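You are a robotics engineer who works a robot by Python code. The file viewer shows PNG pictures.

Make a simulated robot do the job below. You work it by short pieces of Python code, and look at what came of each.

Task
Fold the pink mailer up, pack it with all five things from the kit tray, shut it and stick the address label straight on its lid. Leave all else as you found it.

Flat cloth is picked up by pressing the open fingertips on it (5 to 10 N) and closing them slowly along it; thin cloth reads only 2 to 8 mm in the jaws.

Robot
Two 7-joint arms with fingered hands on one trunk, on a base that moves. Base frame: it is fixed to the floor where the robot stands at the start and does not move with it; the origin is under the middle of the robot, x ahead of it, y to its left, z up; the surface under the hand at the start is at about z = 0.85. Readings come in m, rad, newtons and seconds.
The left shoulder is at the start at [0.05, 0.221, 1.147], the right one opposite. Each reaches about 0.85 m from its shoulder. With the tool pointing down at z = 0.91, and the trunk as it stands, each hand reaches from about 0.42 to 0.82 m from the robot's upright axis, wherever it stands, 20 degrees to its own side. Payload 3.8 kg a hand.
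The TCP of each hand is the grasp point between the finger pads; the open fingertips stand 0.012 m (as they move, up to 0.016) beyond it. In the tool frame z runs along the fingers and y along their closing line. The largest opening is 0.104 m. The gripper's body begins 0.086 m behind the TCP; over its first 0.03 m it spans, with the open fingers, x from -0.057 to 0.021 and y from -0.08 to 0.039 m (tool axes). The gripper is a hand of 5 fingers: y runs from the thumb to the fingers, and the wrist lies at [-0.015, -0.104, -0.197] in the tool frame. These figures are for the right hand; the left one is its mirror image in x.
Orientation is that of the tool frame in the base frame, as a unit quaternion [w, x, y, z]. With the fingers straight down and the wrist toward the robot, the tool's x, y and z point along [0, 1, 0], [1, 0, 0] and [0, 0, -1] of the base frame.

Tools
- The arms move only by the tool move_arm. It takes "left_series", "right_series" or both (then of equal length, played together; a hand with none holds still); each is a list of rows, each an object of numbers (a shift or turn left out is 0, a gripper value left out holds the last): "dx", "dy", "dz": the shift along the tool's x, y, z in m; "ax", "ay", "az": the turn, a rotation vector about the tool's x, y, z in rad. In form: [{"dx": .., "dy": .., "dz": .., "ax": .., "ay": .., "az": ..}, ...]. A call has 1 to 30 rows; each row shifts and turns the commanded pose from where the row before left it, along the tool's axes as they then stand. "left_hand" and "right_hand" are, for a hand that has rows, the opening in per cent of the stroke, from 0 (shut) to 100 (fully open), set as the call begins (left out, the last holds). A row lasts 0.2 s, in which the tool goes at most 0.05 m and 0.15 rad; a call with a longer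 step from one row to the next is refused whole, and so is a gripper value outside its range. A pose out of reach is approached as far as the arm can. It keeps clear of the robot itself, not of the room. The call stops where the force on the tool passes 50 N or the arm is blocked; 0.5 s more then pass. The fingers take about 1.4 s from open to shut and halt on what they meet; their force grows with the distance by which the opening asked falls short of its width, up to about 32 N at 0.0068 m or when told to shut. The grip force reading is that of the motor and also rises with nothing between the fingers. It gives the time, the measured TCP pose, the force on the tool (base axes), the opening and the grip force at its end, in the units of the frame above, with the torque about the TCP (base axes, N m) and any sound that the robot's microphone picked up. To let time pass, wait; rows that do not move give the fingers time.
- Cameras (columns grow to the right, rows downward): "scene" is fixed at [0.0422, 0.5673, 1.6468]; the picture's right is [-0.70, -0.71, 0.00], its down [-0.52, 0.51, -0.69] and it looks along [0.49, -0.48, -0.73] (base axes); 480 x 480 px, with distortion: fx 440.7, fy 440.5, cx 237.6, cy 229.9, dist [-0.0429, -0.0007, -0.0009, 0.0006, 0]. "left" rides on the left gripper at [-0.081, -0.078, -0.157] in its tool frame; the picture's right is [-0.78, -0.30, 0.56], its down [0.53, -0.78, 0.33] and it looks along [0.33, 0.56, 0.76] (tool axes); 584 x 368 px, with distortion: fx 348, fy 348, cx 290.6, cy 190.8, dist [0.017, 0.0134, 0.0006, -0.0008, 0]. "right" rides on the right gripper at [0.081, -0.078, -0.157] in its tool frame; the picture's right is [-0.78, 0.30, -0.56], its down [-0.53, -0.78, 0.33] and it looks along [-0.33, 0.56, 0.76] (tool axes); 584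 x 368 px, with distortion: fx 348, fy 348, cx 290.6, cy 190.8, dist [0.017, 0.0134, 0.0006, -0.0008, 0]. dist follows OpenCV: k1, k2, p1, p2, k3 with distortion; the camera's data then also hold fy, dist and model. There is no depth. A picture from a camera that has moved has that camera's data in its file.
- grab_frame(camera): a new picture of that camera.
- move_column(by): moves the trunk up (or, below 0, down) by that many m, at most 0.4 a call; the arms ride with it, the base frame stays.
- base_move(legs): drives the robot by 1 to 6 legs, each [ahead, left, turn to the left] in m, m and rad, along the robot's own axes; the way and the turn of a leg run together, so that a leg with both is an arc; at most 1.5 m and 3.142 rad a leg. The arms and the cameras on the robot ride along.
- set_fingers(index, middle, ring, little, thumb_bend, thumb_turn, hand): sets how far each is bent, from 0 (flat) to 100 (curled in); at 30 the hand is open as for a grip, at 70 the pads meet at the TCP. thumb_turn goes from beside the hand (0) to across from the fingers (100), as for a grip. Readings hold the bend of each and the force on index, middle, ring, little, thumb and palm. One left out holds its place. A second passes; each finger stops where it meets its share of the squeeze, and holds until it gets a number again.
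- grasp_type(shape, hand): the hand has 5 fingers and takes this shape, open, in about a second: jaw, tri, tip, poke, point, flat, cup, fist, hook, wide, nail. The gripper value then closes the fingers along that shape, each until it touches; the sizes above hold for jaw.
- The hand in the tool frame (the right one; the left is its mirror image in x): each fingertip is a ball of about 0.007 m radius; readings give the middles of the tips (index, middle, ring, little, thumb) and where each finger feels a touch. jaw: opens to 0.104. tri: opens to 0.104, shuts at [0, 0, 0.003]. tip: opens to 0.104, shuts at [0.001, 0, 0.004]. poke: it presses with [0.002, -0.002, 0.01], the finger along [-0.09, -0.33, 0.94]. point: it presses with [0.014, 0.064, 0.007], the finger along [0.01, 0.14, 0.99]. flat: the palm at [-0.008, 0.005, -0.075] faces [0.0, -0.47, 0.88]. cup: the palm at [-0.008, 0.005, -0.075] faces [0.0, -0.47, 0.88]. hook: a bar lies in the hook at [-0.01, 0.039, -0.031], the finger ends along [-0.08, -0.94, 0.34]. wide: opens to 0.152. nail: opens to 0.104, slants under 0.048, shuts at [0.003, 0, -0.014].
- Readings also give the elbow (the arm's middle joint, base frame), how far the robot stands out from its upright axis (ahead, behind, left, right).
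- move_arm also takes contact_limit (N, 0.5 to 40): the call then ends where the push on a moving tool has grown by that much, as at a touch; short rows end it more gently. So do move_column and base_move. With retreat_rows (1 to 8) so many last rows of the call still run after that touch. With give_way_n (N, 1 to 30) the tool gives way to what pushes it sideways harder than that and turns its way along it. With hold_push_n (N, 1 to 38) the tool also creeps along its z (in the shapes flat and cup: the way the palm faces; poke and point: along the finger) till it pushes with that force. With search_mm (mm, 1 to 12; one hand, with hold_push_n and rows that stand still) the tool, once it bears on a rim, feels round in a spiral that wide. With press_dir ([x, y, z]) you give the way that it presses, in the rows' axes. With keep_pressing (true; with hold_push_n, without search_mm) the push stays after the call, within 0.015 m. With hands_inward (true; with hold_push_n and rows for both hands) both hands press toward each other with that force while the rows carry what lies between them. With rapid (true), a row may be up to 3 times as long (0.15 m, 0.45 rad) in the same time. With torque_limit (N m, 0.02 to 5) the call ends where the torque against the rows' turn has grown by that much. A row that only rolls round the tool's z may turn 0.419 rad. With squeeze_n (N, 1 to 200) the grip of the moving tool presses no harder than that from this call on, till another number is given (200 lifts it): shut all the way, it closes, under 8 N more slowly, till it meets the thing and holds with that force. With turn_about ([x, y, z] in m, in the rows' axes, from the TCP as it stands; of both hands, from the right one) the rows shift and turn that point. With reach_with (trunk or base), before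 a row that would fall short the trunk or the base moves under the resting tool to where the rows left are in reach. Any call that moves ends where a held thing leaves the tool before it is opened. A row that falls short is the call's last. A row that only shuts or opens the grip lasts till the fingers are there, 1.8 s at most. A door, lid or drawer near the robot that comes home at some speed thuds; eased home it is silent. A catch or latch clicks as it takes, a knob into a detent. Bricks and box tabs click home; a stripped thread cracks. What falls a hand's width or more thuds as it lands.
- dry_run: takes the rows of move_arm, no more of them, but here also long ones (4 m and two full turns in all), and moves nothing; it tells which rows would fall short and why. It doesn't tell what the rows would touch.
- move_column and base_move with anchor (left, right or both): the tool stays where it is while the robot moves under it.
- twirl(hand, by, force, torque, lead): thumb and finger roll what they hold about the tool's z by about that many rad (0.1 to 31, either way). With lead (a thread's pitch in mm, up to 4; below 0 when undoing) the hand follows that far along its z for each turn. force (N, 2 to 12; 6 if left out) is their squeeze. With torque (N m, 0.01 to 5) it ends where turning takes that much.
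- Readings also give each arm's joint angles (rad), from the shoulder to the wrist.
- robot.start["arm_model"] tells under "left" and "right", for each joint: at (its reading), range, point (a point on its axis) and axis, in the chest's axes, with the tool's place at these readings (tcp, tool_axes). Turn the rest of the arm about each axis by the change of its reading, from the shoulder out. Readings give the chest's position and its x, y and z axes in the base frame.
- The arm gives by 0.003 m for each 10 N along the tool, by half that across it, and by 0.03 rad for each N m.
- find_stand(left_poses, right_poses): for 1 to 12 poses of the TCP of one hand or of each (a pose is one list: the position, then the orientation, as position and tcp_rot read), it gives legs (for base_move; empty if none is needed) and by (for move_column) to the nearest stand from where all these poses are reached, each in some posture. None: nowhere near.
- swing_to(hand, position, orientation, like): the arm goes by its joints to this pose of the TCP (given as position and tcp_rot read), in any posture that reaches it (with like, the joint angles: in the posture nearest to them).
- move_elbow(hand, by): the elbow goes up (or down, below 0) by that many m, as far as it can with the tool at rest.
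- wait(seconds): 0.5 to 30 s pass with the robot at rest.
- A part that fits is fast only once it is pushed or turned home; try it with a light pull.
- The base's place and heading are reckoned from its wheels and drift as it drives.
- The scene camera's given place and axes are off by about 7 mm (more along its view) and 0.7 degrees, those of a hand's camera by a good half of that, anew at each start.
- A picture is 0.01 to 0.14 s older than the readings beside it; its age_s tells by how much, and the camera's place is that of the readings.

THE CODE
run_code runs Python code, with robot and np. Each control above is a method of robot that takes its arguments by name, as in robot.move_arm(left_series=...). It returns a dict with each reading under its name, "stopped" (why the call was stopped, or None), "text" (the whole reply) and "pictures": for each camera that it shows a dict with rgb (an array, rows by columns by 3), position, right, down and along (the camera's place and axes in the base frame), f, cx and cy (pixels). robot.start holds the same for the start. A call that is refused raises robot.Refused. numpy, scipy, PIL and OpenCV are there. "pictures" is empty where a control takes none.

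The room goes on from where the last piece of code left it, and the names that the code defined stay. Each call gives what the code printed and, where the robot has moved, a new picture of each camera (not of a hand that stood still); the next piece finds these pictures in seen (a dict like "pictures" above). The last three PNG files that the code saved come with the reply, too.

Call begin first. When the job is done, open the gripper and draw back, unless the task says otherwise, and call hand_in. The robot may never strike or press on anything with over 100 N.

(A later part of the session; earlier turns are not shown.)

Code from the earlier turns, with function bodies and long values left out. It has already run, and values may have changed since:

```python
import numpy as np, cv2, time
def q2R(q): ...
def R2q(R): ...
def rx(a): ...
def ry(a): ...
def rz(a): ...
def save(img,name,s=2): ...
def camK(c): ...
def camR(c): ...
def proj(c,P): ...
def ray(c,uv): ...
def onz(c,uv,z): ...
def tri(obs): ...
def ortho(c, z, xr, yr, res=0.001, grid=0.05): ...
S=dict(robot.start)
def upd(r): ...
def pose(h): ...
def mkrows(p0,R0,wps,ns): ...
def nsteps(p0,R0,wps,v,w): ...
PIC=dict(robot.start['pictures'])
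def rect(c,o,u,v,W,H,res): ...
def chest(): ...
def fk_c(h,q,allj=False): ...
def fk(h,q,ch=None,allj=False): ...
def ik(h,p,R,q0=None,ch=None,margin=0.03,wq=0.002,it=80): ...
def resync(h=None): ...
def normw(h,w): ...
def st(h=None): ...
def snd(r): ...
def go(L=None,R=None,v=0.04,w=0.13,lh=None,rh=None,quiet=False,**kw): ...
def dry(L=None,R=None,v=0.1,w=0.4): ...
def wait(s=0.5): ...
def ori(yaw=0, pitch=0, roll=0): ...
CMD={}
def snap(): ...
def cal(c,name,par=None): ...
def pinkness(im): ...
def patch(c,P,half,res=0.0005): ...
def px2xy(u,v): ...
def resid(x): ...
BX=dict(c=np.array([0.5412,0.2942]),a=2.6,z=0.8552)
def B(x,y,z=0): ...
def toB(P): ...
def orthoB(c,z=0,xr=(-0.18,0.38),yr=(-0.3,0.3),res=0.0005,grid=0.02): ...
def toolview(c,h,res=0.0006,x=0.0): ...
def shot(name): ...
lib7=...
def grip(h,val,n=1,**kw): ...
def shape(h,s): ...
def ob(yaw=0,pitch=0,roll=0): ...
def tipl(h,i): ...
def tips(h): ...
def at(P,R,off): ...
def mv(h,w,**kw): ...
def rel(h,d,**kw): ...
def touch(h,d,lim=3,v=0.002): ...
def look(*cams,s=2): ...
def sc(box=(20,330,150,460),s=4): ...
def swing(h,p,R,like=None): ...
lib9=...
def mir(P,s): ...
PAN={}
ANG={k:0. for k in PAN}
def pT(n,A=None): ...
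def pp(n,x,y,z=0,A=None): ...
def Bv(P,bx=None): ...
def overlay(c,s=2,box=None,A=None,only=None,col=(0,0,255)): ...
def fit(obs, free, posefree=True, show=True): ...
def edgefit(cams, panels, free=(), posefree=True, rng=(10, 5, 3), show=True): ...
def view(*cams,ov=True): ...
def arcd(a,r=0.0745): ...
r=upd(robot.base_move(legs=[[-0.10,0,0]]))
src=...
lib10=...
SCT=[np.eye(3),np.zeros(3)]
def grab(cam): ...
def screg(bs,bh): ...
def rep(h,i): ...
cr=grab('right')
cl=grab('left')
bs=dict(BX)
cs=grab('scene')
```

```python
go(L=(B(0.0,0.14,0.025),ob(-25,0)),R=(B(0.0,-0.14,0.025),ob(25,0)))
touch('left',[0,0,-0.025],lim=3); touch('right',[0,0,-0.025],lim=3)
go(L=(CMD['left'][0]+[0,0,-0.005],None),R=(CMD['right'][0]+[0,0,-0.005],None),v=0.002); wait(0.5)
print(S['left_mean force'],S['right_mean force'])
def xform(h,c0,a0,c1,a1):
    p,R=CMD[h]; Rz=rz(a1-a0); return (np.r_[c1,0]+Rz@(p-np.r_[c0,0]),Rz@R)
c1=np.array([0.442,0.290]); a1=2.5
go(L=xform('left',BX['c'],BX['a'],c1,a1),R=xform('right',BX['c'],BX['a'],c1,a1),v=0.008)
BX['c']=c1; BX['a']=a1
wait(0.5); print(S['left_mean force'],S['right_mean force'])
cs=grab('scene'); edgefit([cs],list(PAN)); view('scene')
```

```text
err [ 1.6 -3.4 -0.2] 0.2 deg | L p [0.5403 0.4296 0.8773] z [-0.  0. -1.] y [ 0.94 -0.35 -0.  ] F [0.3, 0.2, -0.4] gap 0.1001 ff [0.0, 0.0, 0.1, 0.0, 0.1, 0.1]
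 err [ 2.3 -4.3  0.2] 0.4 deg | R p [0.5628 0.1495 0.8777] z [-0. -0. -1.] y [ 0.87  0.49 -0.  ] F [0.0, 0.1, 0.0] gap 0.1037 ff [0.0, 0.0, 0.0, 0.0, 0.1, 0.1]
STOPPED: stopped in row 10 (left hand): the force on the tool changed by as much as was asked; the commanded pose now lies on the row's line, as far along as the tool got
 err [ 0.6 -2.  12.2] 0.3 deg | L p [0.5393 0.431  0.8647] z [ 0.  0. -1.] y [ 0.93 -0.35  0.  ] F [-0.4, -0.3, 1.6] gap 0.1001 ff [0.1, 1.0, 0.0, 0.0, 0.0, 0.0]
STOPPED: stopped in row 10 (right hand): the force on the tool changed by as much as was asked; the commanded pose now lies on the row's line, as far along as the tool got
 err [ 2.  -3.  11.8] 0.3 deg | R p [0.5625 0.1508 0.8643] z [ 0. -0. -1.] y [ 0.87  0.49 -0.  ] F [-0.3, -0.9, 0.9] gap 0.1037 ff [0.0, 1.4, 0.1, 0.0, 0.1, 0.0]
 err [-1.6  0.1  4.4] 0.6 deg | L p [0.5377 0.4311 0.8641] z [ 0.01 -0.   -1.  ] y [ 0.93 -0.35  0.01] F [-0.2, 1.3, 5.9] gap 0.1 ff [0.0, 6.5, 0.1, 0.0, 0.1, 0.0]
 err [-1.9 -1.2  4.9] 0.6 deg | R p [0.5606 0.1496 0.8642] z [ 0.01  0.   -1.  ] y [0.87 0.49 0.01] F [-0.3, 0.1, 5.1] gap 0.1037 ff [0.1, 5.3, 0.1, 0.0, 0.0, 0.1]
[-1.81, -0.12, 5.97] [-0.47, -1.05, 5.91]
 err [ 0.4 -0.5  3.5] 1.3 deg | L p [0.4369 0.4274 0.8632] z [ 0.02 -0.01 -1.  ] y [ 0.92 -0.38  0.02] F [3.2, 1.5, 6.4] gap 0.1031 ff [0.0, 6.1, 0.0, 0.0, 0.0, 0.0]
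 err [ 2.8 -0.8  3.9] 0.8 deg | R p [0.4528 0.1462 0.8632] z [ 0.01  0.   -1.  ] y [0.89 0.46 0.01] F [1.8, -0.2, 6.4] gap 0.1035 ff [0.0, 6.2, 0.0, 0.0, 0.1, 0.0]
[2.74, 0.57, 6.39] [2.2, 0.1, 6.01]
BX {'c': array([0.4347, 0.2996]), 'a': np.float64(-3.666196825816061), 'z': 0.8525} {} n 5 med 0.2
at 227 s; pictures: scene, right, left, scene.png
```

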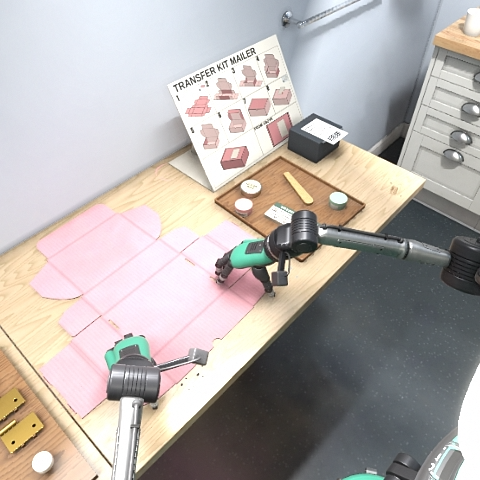

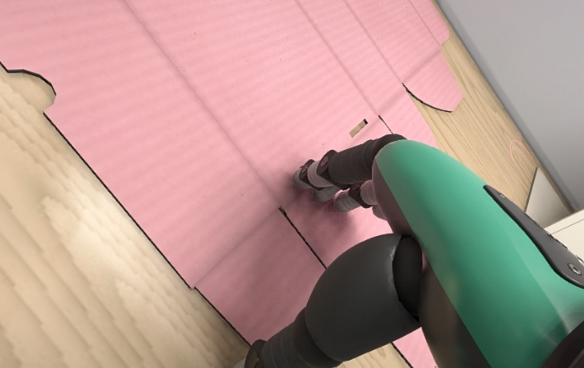

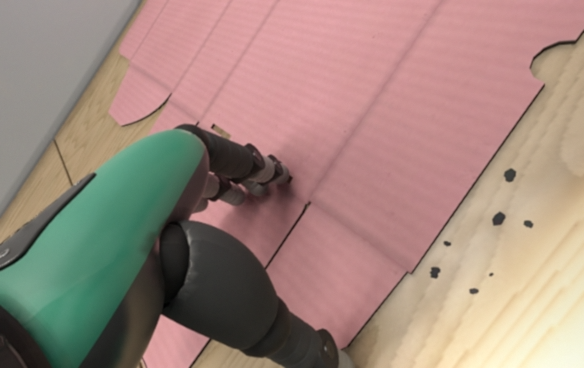

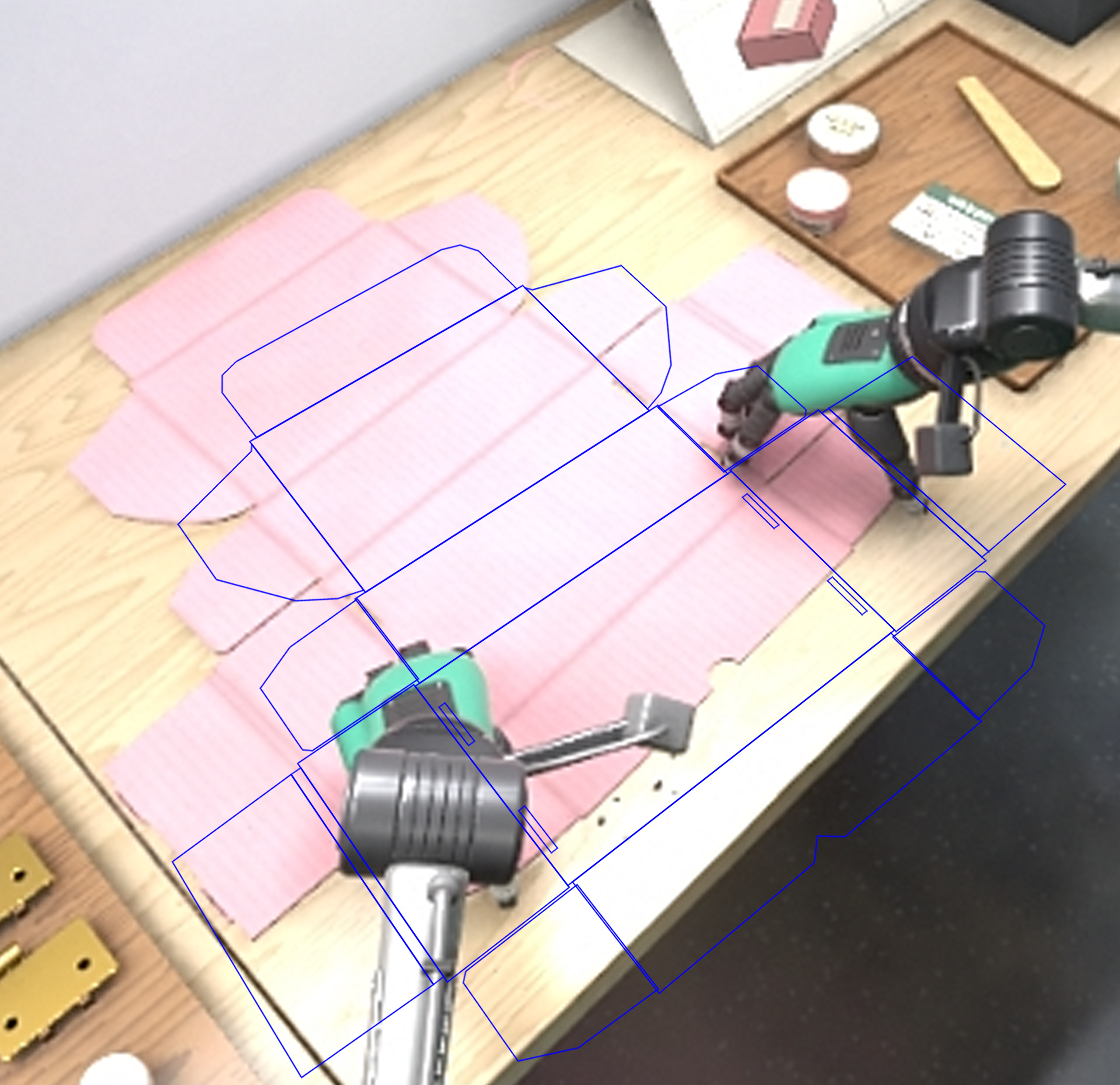

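```python
BX.update(c=np.array([0.5496,0.2934]),a=4.48)
go(L=(CMD['left'][0]+[0,0,0.06],None),R=(CMD['right'][0]+[0,0,0.06],None),quiet=True)
def fing(h,**kw):
    r=upd(robot.set_fingers(hand=h,**kw)); snd(r); return r
for h in ('left','right'):
    fing(h,index=20,middle=20,ring=20,little=20,thumb_bend=30,thumb_turn=10); print(S[h+'_fingertips'],S[h+'_bend'])
wait(0.5)
cs=grab('scene'); cr=grab('right'); cl=grab('left'); edgefit([cs,cl,cr],list(PAN))
```

```text
[[-0.0074, 0.0724, -0.0036], [0.0111, 0.0765, 0.0003], [0.0285, 0.0738, -0.0055], [0.0453, 0.0637, -0.0243], [-0.0608, -0.0586, -0.0141]] [20.0, 20.0, 20.0, 21.0, 25.0, 58.0]
[[0.0084, 0.0719, -0.0038], [-0.0111, 0.0761, 0.0011], [-0.0289, 0.0729, -0.0052], [-0.0458, 0.0608, -0.0224], [0.0644, -0.0579, -0.0168]] [21.0, 20.0, 20.0, 24.0, 27.0, 54.0]
BX {'c': array([0.5476, 0.2934]), 'a': np.float64(4.494873646103852), 'z': 0.8525} {} n 260 med 0.53
at 231 s; pictures: scene, right, left
```

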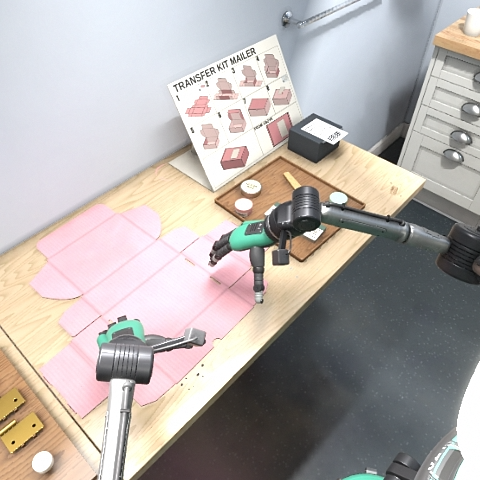

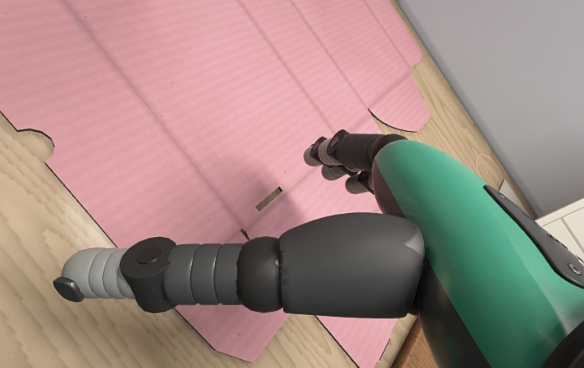

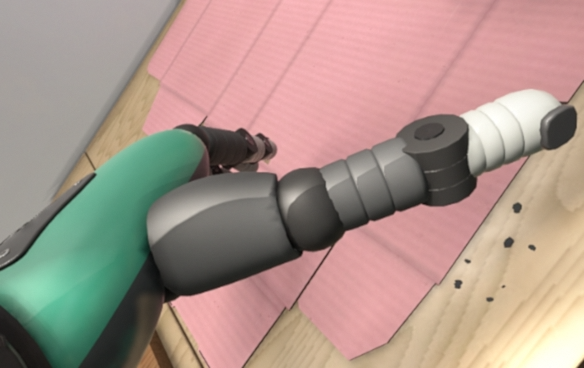

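```python
for h in ('left','right'):
    fing(h,index=21,middle=17,ring=22,little=30,thumb_bend=100,thumb_turn=100)
wait(1.5)
for h in ('left','right'): print(S[h+'_fingertips'],S[h+'_bend'])
go(L=at(B(0.03,0.11,0.025),ob(-25,0),tipl('left',1)),R=at(B(0.03,-0.11,0.025),ob(25,0),tipl('right',1)))
touch('left',[0,0,-0.025],lim=2); touch('right',[0,0,-0.025],lim=2)
go(L=(CMD['left'][0]+[0,0,-0.005],None),R=(CMD['right'][0]+[0,0,-0.005],None),v=0.002); wait(0.5)
rep('left',1); rep('right',1)
go(L=(CMD['left'][0]+[-0.015,0,0],None),R=(CMD['right'][0]+[-0.015,0,0],None),v=0.003); wait(0.5)
rep('left',1); rep('right',1)
cs=grab('scene'); edgefit([cs],list(PAN))
```

```text
[[-0.0086, 0.0719, -0.0035], [0.0108, 0.0808, -0.0019], [0.0288, 0.0706, -0.0045], [0.0434, 0.0568, -0.0186], [-0.0323, 0.0373, -0.041]] [21.0, 17.0, 22.0, 29.0, 100.0, 31.0]
[[0.0086, 0.0722, -0.003], [-0.0108, 0.08, -0.0011], [-0.0293, 0.071, -0.004], [-0.0441, 0.0576, -0.0185], [0.0317, 0.0371, -0.0393]] [21.0, 17.0, 22.0, 29.0, 100.0, 30.0]
 err [ 1.3  0.7 -0.7] 0.4 deg | L p [0.4907 0.4243 0.8749] z [-0.01  0.   -1.  ] y [ 0.94 -0.35 -0.01] F [0.0, -0.7, 1.4] gap 0.0408 ff [0.0, 0.0, 0.1, 0.0, 0.0, 0.1]
 err [ 0.2  2.  -1. ] 0.2 deg | R p [0.5114 0.1581 0.8754] z [-0. -0. -1.] y [ 0.87  0.49 -0.  ] F [-0.1, -0.5, 0.3] gap 0.0409 ff [0.0, 0.0, 0.0, 0.0, 0.1, 0.0]
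STOPPED: stopped in row 12 (left hand): the force on the tool changed by as much as was asked; the commanded pose now lies on the row's line, as far along as the tool got
 err [0.2 0.3 6.4] 0.3 deg | L p [0.4896 0.4239 0.857 ] z [ 0.  0. -1.] y [ 0.94 -0.35  0.  ] F [0.7, 2.0, 0.1] gap 0.0418 ff [0.0, 1.8, 0.1, 0.0, 0.1, 0.1]
STOPPED: stopped in row 12 (right hand): the force on the tool changed by as much as was asked; the commanded pose now lies on the row's line, as far along as the tool got
 err [1.  1.7 6.3] 0.2 deg | R p [0.5122 0.1578 0.8577] z [ 0.  0. -1.] y [0.87 0.49 0.  ] F [-1.3, -1.0, 1.8] gap 0.0414 ff [0.0, 1.7, 0.0, 0.0, 0.0, 0.0]
 err [ 1.  -0.5  4.3] 0.8 deg | L p [0.4906 0.4234 0.8563] z [ 0.02 -0.   -1.  ] y [ 0.94 -0.35  0.02] F [-1.4, -0.6, 8.6] gap 0.0409 ff [0.3, 7.1, 0.0, 0.0, 0.0, 0.0]
 err [-0.7 -2.7  2.9] 0.7 deg | R p [0.5115 0.1551 0.8556] z [ 0.01  0.01 -1.  ] y [0.87 0.49 0.01] F [0.9, -0.7, 6.1] gap 0.0407 ff [0.9, 4.5, 0.0, 0.0, 0.0, 0.0]
L ball [ 33.8 111.6   5.9] touch None F [-1.3 -0.1  5.9] [2.6, 0.2, 1.6, 0.1, 0.0, 0.0]
R ball [  32.5 -107.7    5.9] touch [  34.2 -105.8    1.3] F [ 1.  -0.8  6.6] [0.1, 5.4, 0.1, 0.0, 0.0, 0.0]
 err [1.  0.6 1.8] 0.6 deg | L p [0.4756 0.4245 0.8538] z [ 0.01 -0.   -1.  ] y [ 0.94 -0.35  0.01] F [1.4, -1.0, 4.2] gap 0.041 ff [0.6, 4.0, 0.3, 0.0, 0.1, 0.0]
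 err [-0.7  0.1  1.2] 0.6 deg | R p [0.4965 0.1579 0.8539] z [ 0.01  0.   -1.  ] y [0.87 0.49 0.01] F [0.4, -0.7, 3.1] gap 0.0414 ff [0.7, 0.6, 1.7, 0.0, 0.0, 0.0]
L ball [ 17.4 113.4   6.2] touch [ 17.  112.4   0.3] F [ 2.  -1.2  6.2] [1.1, 5.7, 0.0, 0.0, 0.1, 0.1]
R ball [  17.4 -105.9    4.3] touch [  19.1 -106.3   -0.9] F [-0.8  1.1  4.5] [0.0, 6.0, 0.0, 0.0, 0.0, 0.1]
BX {'c': array([0.5453, 0.294 ]), 'a': np.float64(4.360252243261588), 'z': 0.8525} {} n 146 med 0.53
at 246 s; pictures: scene, right, left
```

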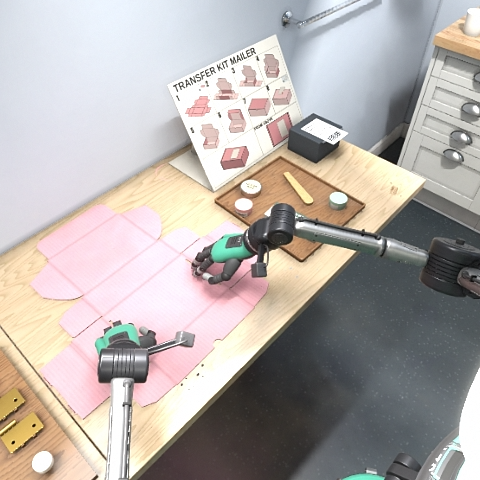

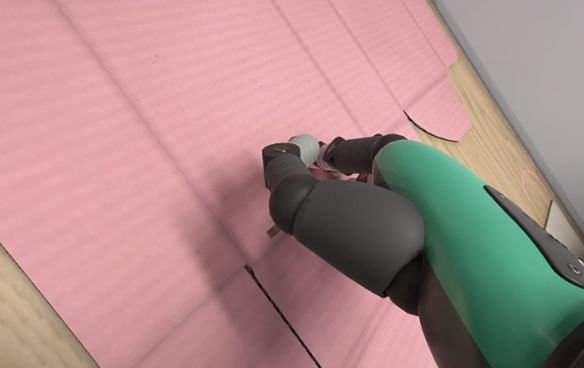

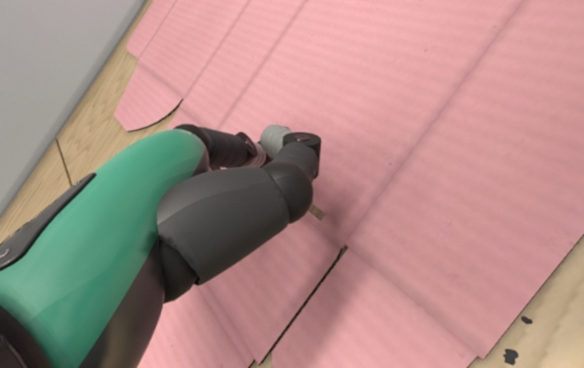

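```python
r=go(L=(CMD['left'][0]+[-0.02,0,-0.002],None),R=(CMD['right'][0]+[-0.02,0,-0.002],None),v=0.005)
wait(0.5); rep('left',1); rep('right',1)
cs=grab('scene'); edgefit([cs],list(PAN),rng=(16,8,4))
go(L=(CMD['left'][0]+[0,0,0.04],None),R=(CMD['right'][0]+[0,0,0.04],None),quiet=True)
wait(0.5); view('scene')
```

```text
err [0.7 2.6 3.8] 1.3 deg | L p [0.4553 0.4265 0.8538] z [ 0.03 -0.   -1.  ] y [ 0.94 -0.34  0.03] F [-0.9, 2.0, 8.4] gap 0.0398 ff [4.3, 4.0, 0.0, 0.0, 0.1, 0.0]
 err [ 0.4 -0.3  6. ] 1.3 deg | R p [0.4776 0.1575 0.8567] z [ 0.02  0.01 -1.  ] y [0.87 0.49 0.03] F [3.0, -1.8, 7.9] gap 0.0395 ff [2.9, 5.1, 0.0, 0.0, 0.0, 0.0]
L ball [ -1.4 113.    7. ] touch [  2.2 110.6   0.7] F [-0.6  1.8  6.4] [0.0, 7.5, 0.1, 0.1, 0.0, 0.0]
R ball [  -2.8 -101.8    6.6] touch [  -1.  -100.9    0.5] F [-0.8 -0.3  5.3] [1.3, 1.5, 1.8, 0.0, 0.0, 0.0]
BX {'c': array([0.5413, 0.293 ]), 'a': np.float64(4.508107549793186), 'z': 0.8525} {} n 147 med 0.69
at 250 s; pictures: scene, right, left, scene.png
```

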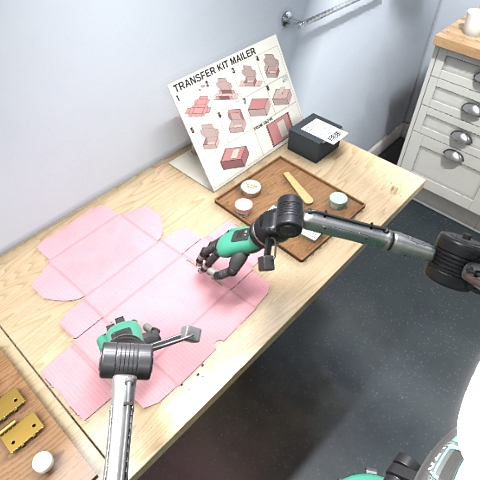

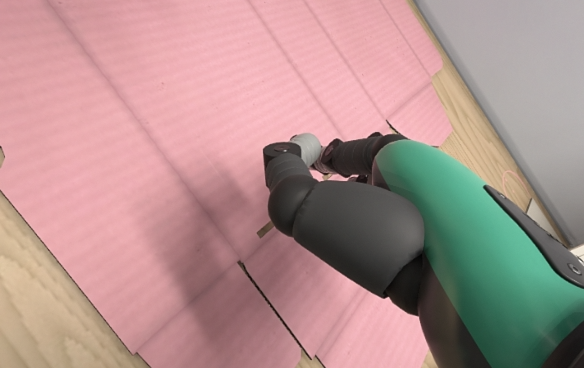

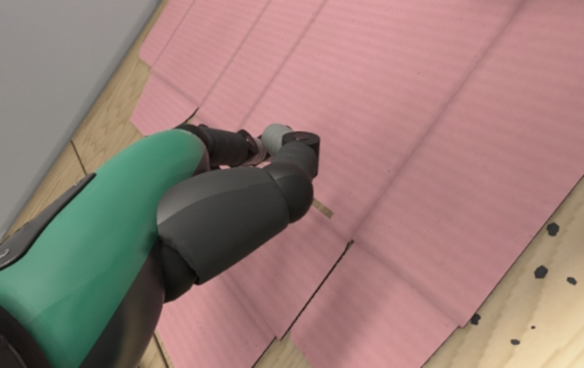

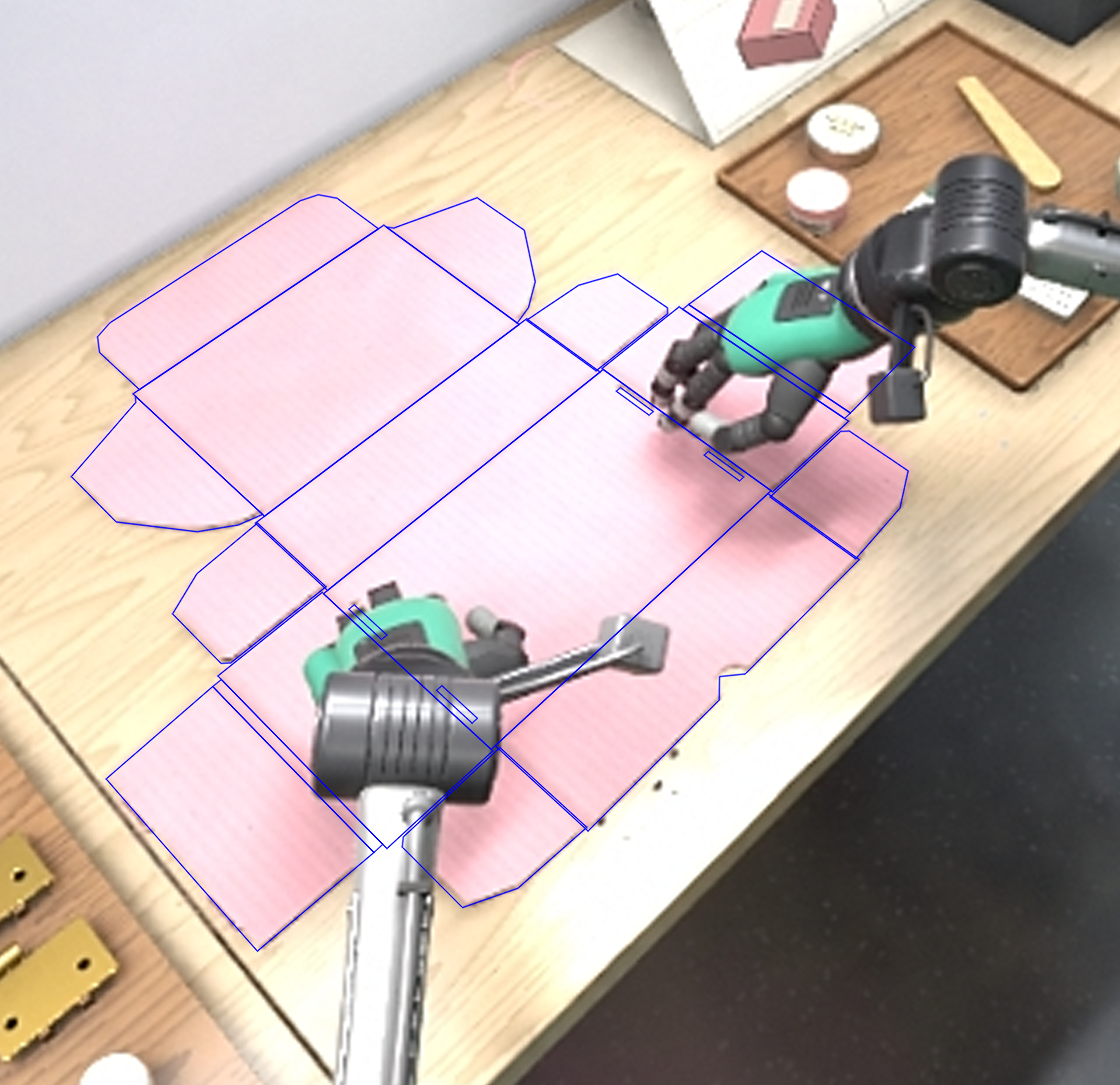

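```python
for h in ('left','right'): shape(h,'nail'); grip(h,40)
wait(0.5)
for h in ('left','right'): print(S[h+'_fingertips'])
il,ir=tipl('left',0),tipl('right',0)
go(L=[at(B(0.088,0.225,0.05),ob(0,-5),il),at(B(0.088,0.225,0.018),ob(0,-5),il)],R=[at(B(0.088,-0.225,0.05),ob(0,-5),ir),at(B(0.088,-0.225,0.018),ob(0,-5),ir)])
touch('left',[0,0,-0.02],lim=2); touch('right',[0,0,-0.02],lim=2)
go(L=(CMD['left'][0]+[0,0,-0.001],None),R=(CMD['right'][0]+[0,0,-0.001],None),v=0.002,quiet=True); wait(0.5)
rep('left',0); rep('right',0)
go(L=(CMD['left'][0]+[-0.025,-0.001,0],None),R=(CMD['right'][0]+[-0.025,-0.001,0],None),v=0.003,quiet=True); wait(0.5)
rep('left',0); rep('right',0)
cs=grab('scene'); edgefit([cs],list(PAN),rng=(16,8,4)); view('scene','right')
```

```text
[[-0.0012, 0.0275, -0.0143], [0.0095, -0.0032, -0.0467], [0.0251, -0.0086, -0.0547], [0.0365, -0.0074, -0.0619], [-0.0017, -0.029, -0.0155]]
[[0.0012, 0.028, -0.0135], [-0.0095, -0.0038, -0.0469], [-0.0244, -0.007, -0.0553], [-0.0367, -0.0079, -0.0626], [0.0012, -0.0284, -0.0148]]
 err [ 0.7 -1.5 -2.6] 0.4 deg | L p [0.5834 0.5216 0.8561] z [-0.09 -0.01 -1.  ] y [ 0.99  0.07 -0.09] F [-0.9, -0.8, -0.1] gap 0.0422 ff [0.0, 0.0, 0.0, 0.1, 0.0, 0.0]
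 err [ 1.6 -0.7 -3.9] 0.3 deg | R p [0.6194 0.0714 0.8556] z [-0.09 -0.   -1.  ] y [ 0.99  0.08 -0.09] F [-0.6, -0.3, 0.0] gap 0.0418 ff [0.0, 0.0, 0.1, 0.0, 0.1, 0.0]
STOPPED: stopped in row 8 (left hand): the force on the tool changed by as much as was asked; the commanded pose now lies on the row's line, as far along as the tool got
 err [1.3 0.8 7.2] 0.3 deg | L p [0.584  0.5239 0.8459] z [-0.08 -0.01 -1.  ] y [ 0.99  0.07 -0.08] F [-0.1, -0.1, 2.2] gap 0.0413 ff [1.9, 0.1, 0.0, 0.0, 0.1, 0.0]
STOPPED: stopped in row 7 (right hand): the force on the tool changed by as much as was asked; the commanded pose now lies on the row's line, as far along as the tool got
 err [0.4 2.4 6.1] 0.4 deg | R p [0.6182 0.0745 0.8456] z [-0.09 -0.   -1.  ] y [ 0.99  0.08 -0.09] F [-0.3, -0.6, 1.2] gap 0.0418 ff [1.8, 0.0, 0.0, 0.1, 0.1, 0.0]
L ball [ 89.5 224.9   5.9] touch [ 86.2 221.4  -2.4] F [1.1 0.1 2.7] [2.4, 0.1, 0.0, 0.0, 0.0, 0.0]
R ball [  87.9 -222.8    4.8] touch [  84.6 -219.3   -3.2] F [-0.6 -0.1  2.3] [2.6, 0.0, 0.1, 0.0, 0.1, 0.0]
L ball [ 65.6 225.3   6. ] touch [ 60.5 222.8  -1.5] F [1.1 0.1 1.3] [1.6, 0.0, 0.1, 0.0, 0.0, 0.0]
R ball [  64.8 -225.8    5.8] touch [  60.4 -221.4   -0.6] F [ 1.  -0.   2.7] [3.0, 0.1, 0.0, 0.1, 0.0, 0.1]
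BX {'c': array([0.5293, 0.2901]), 'a': np.float64(4.746766549084753), 'z': 0.8525} {} n 144 med 0.65
at 266 s; pictures: scene, right, left, scene.png, right.png
```

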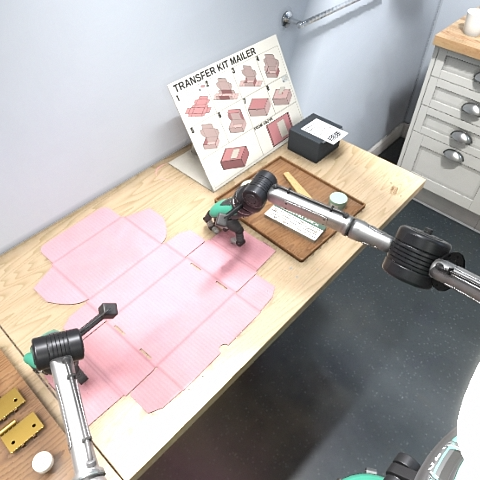

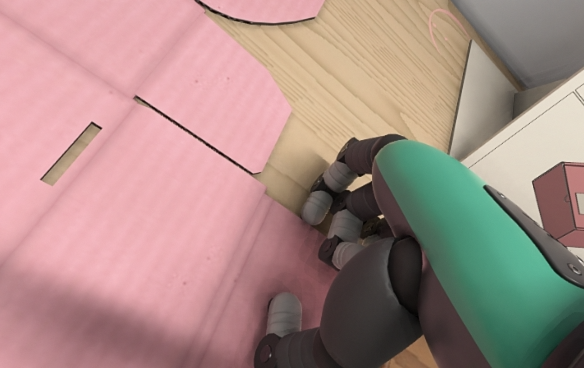

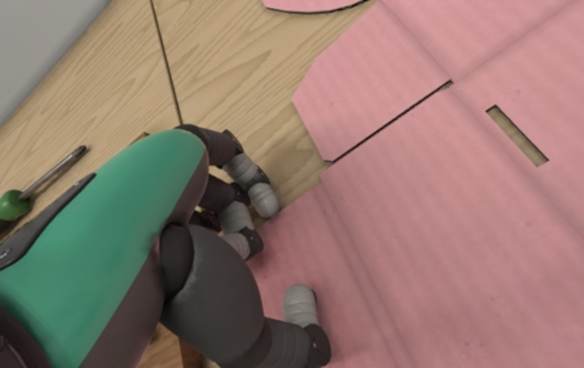

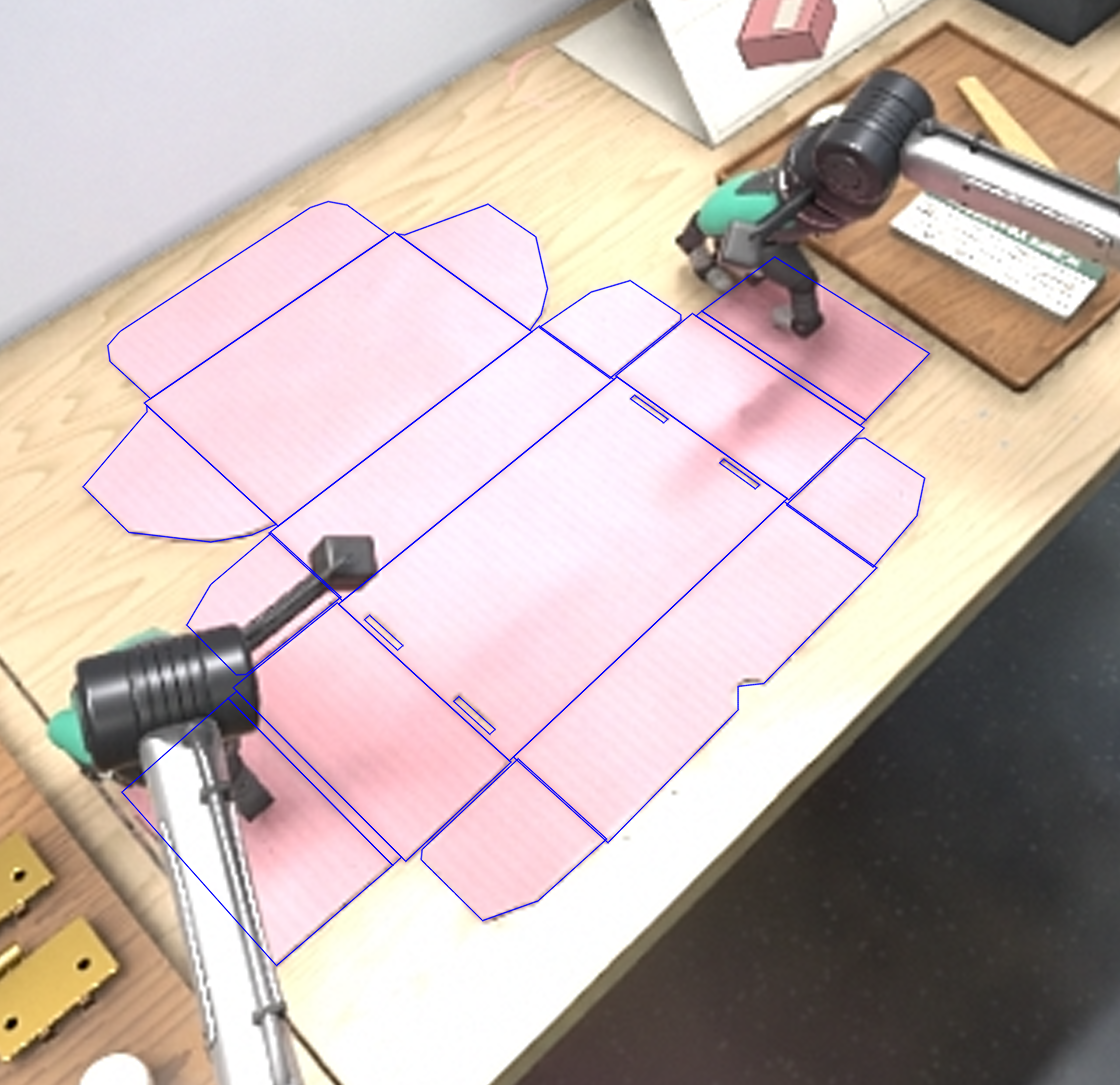

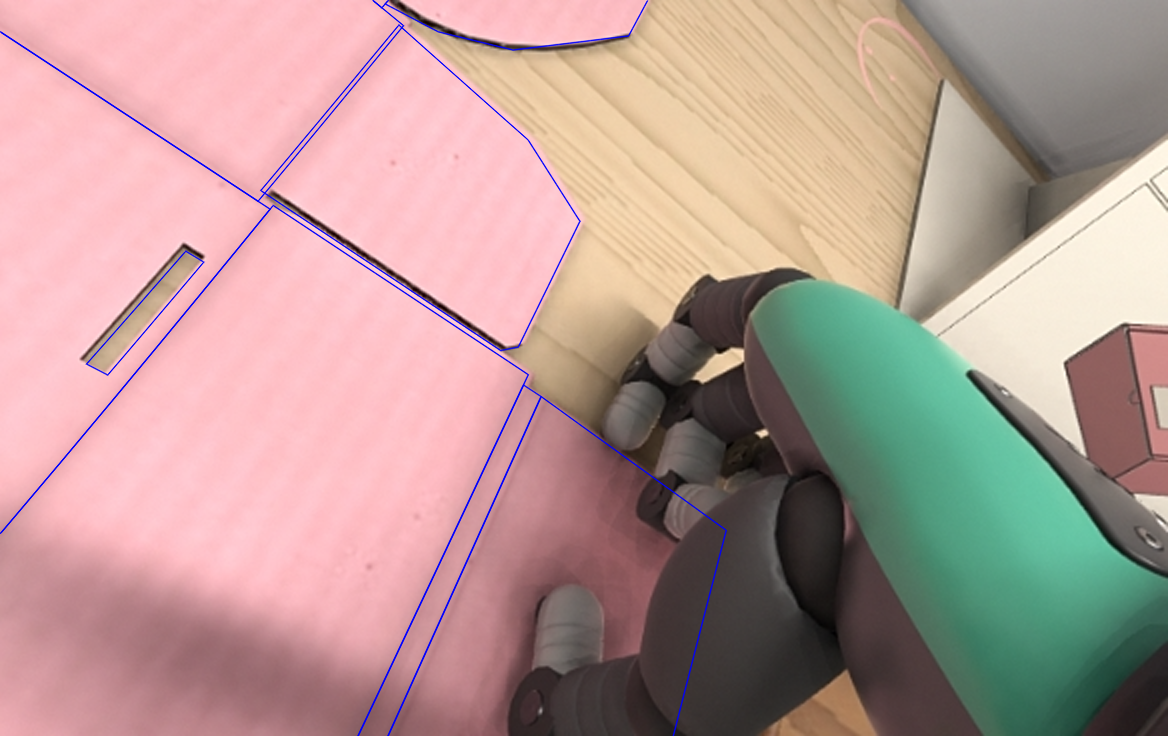

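```python
c1=np.array([0.442,0.287]); a1=2.5
for k in (0.5,1):
    cc=BX['c']+(c1-BX['c'])*k; aa=BX['a']+(a1-BX['a'])*k
    go(L=xform('left',BX['c'],BX['a'],cc,aa),R=xform('right',BX['c'],BX['a'],cc,aa),v=0.005,quiet=True)
    BX['c']=cc; BX['a']=aa
    wait(0.5); rep('left',0); rep('right',0)
    cs=grab('scene'); edgefit([cs],list(PAN),rng=(10,6,4))
view('scene')
```

```text
L ball [ 78.1 226.7   6.1] touch [ 74.  226.2  -2. ] F [ 0.3 -0.2 -0.2] [0.5, 0.0, 0.0, 0.1, 0.1, 0.1]
R ball [  72.7 -222.6    5. ] touch [  69.7 -218.3   -1.2] F [ 1.6 -0.1  3. ] [3.7, 0.0, 0.1, 0.1, 0.0, 0.0]
BX {'c': array([0.4859, 0.2886]), 'a': np.float64(3.6057148992708905), 'z': 0.8525} {} n 114 med 0.8
L ball [ 78.7 226.7   5.4] touch None F [ 0.1 -0.   0.5] [0.0, 0.0, 0.0, 0.0, 0.0, 0.0]
R ball [  76.4 -223.2    4.1] touch [  70.9 -219.4   -3.6] F [1.1 0.1 3.1] [3.1, 0.0, 0.0, 0.0, 0.0, 0.1]
BX {'c': array([0.4432, 0.2892]), 'a': np.float64(2.2423023114551253), 'z': 0.8525} {} n 127 med 0.76
at 272 s; pictures: scene, right, left, scene.png
```

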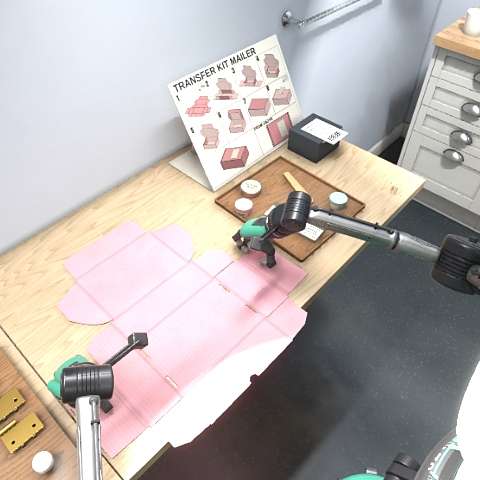

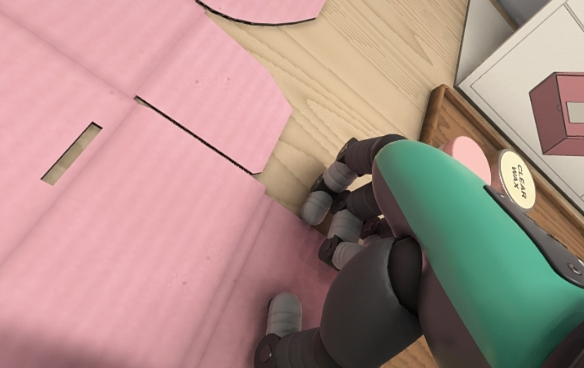

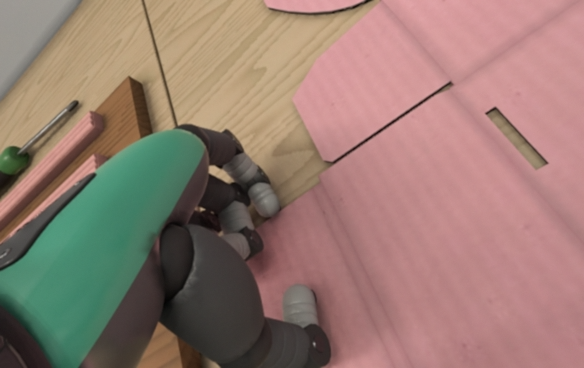

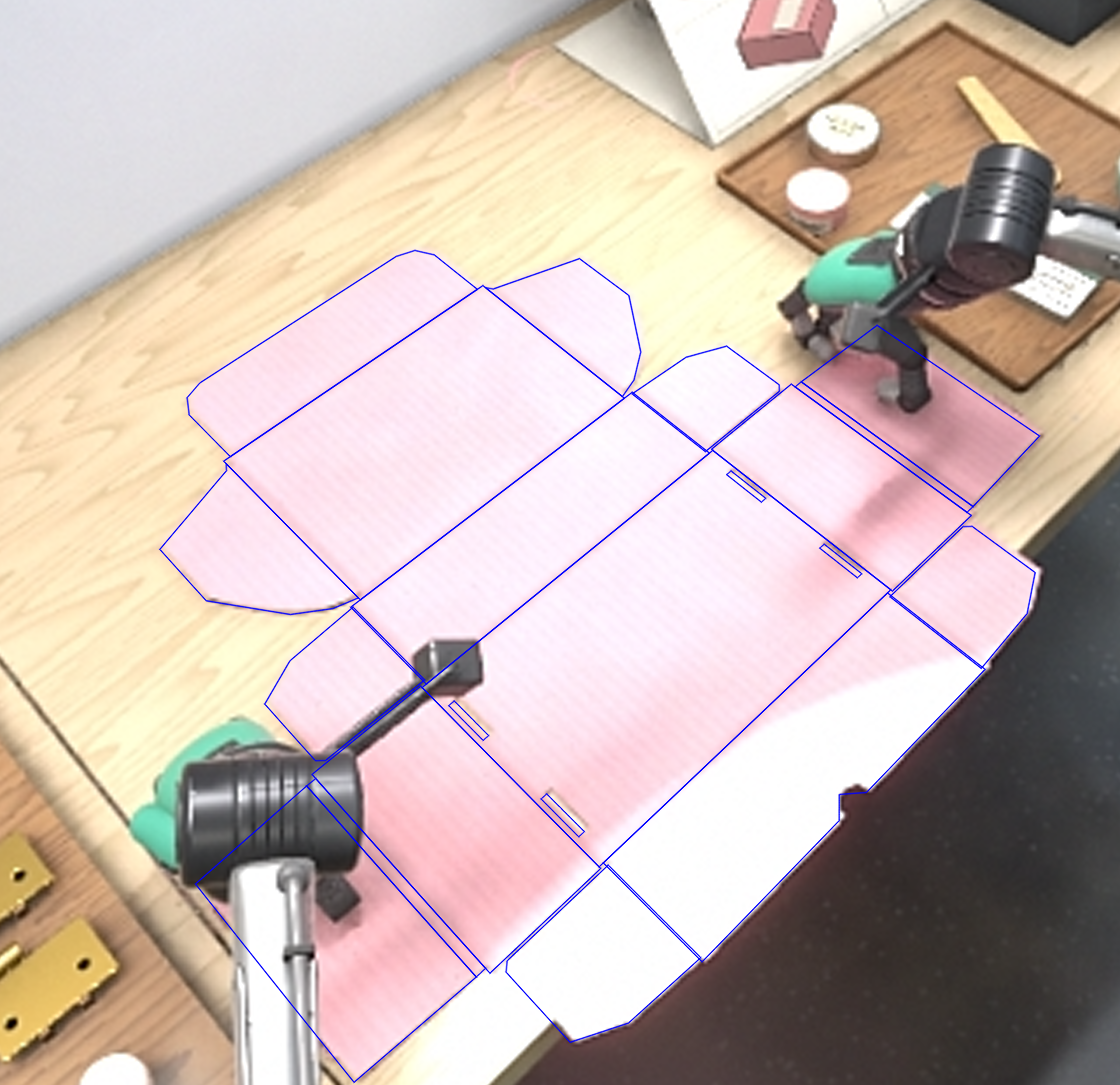

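```python
go(L=(CMD['left'][0]+[0.01,0,0.05],None),R=(CMD['right'][0]+[0.01,0,0.05],None),quiet=True)
shape('left','jaw'); fing('right',index=100)
th=tipl('right',4)
go(L=(B(0.035,0.10,0.06),ob(-80,0)),R=at(B(-0.18,-0.06,0.05),ob(10,20),th))
wait(0.5); cr=grab('right'); cl=grab('left'); edgefit([cl,cr],list(PAN))
go(L=(B(0.035,0.10,0.022),ob(-80,0)),quiet=True)
touch('left',[0,0,-0.02],lim=3)
r=upd(robot.move_arm(left_series=[{}]*6,hold_push_n=12,keep_pressing=True)); resync('left'); st('left')
go(R=[at(B(-0.175,-0.05,-0.016),ob(10,20),th),at(B(-0.140,-0.05,-0.016),ob(10,20),th)],v=0.015); wait(0.5); rep('right',4)
view('right','scene')
```

```text
err [-0.4 -2.5  4. ] 0.1 deg | R p [0.5068 0.0655 0.8986] z [-0.09  0.   -1.  ] y [ 1.    0.04 -0.09] F [0.6, 0.7, -0.2] gap 0.0419 ff [0.0, 0.1, 0.0, 0.0, 0.0, 0.1]
 err [ 1.7 -1.6  2.6] 0.4 deg | L p [0.476  0.3889 0.9151] z [-0.  0. -1.] y [ 0.21 -0.98 -0.  ] F [0.2, -0.2, 0.9] gap 0.1012 ff [0.0, 0.0, 0.1, 0.1, 0.1, 0.1]
 err [ 0.2 -1.7  1.6] 0.2 deg | R p [0.2972 0.226  0.8999] z [ 0.34  0.07 -0.94] y [0.92 0.2  0.34] F [-0.5, -0.5, 0.5] gap 0.0335 ff [0.0, 0.0, 0.1, 0.1, 0.0, 0.1]
BX {'c': array([0.445, 0.284]), 'a': np.float64(1.8570121219133564), 'z': 0.8525} {} n 100 med 0.77
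STOPPED: stopped in row 9 (left hand): the force on the tool changed by as much as was asked; the commanded pose now lies on the row's line, as far along as the tool got
 err [ 0.  -0.2  8.1] 0.3 deg | L p [0.4768 0.3849 0.8626] z [ 0. -0. -1.] y [ 0.2  -0.98  0.  ] F [-0.2, 0.3, 1.7] gap 0.101 ff [0.0, 1.1, 0.1, 0.0, 0.0, 0.1]
L p [0.4772 0.3839 0.8621] z [ 0.01 -0.02 -1.  ] y [ 0.2  -0.98  0.02] F [-2.0, 2.1, 11.3] gap 0.1008 ff [0.0, 10.3, 0.0, 0.1, 1.1, 0.0]
 err [ 0.5 -2.5  2.6] 0.3 deg | R p [0.3385 0.2324 0.8349] z [ 0.33  0.07 -0.94] y [0.92 0.19 0.34] F [-1.0, 0.1, -0.3] gap 0.0337 ff [0.1, 0.0, 0.0, 0.0, 1.1, 0.0]
R ball [-140.   -52.6  -13.8] touch [-154.7  -60.3   -2.1] F [-0.7 -0.3 -0. ] [0.0, 0.1, 0.1, 0.0, 0.8, 0.1]
at 286 s; pictures: scene, right, left, right.png, scene.png
```

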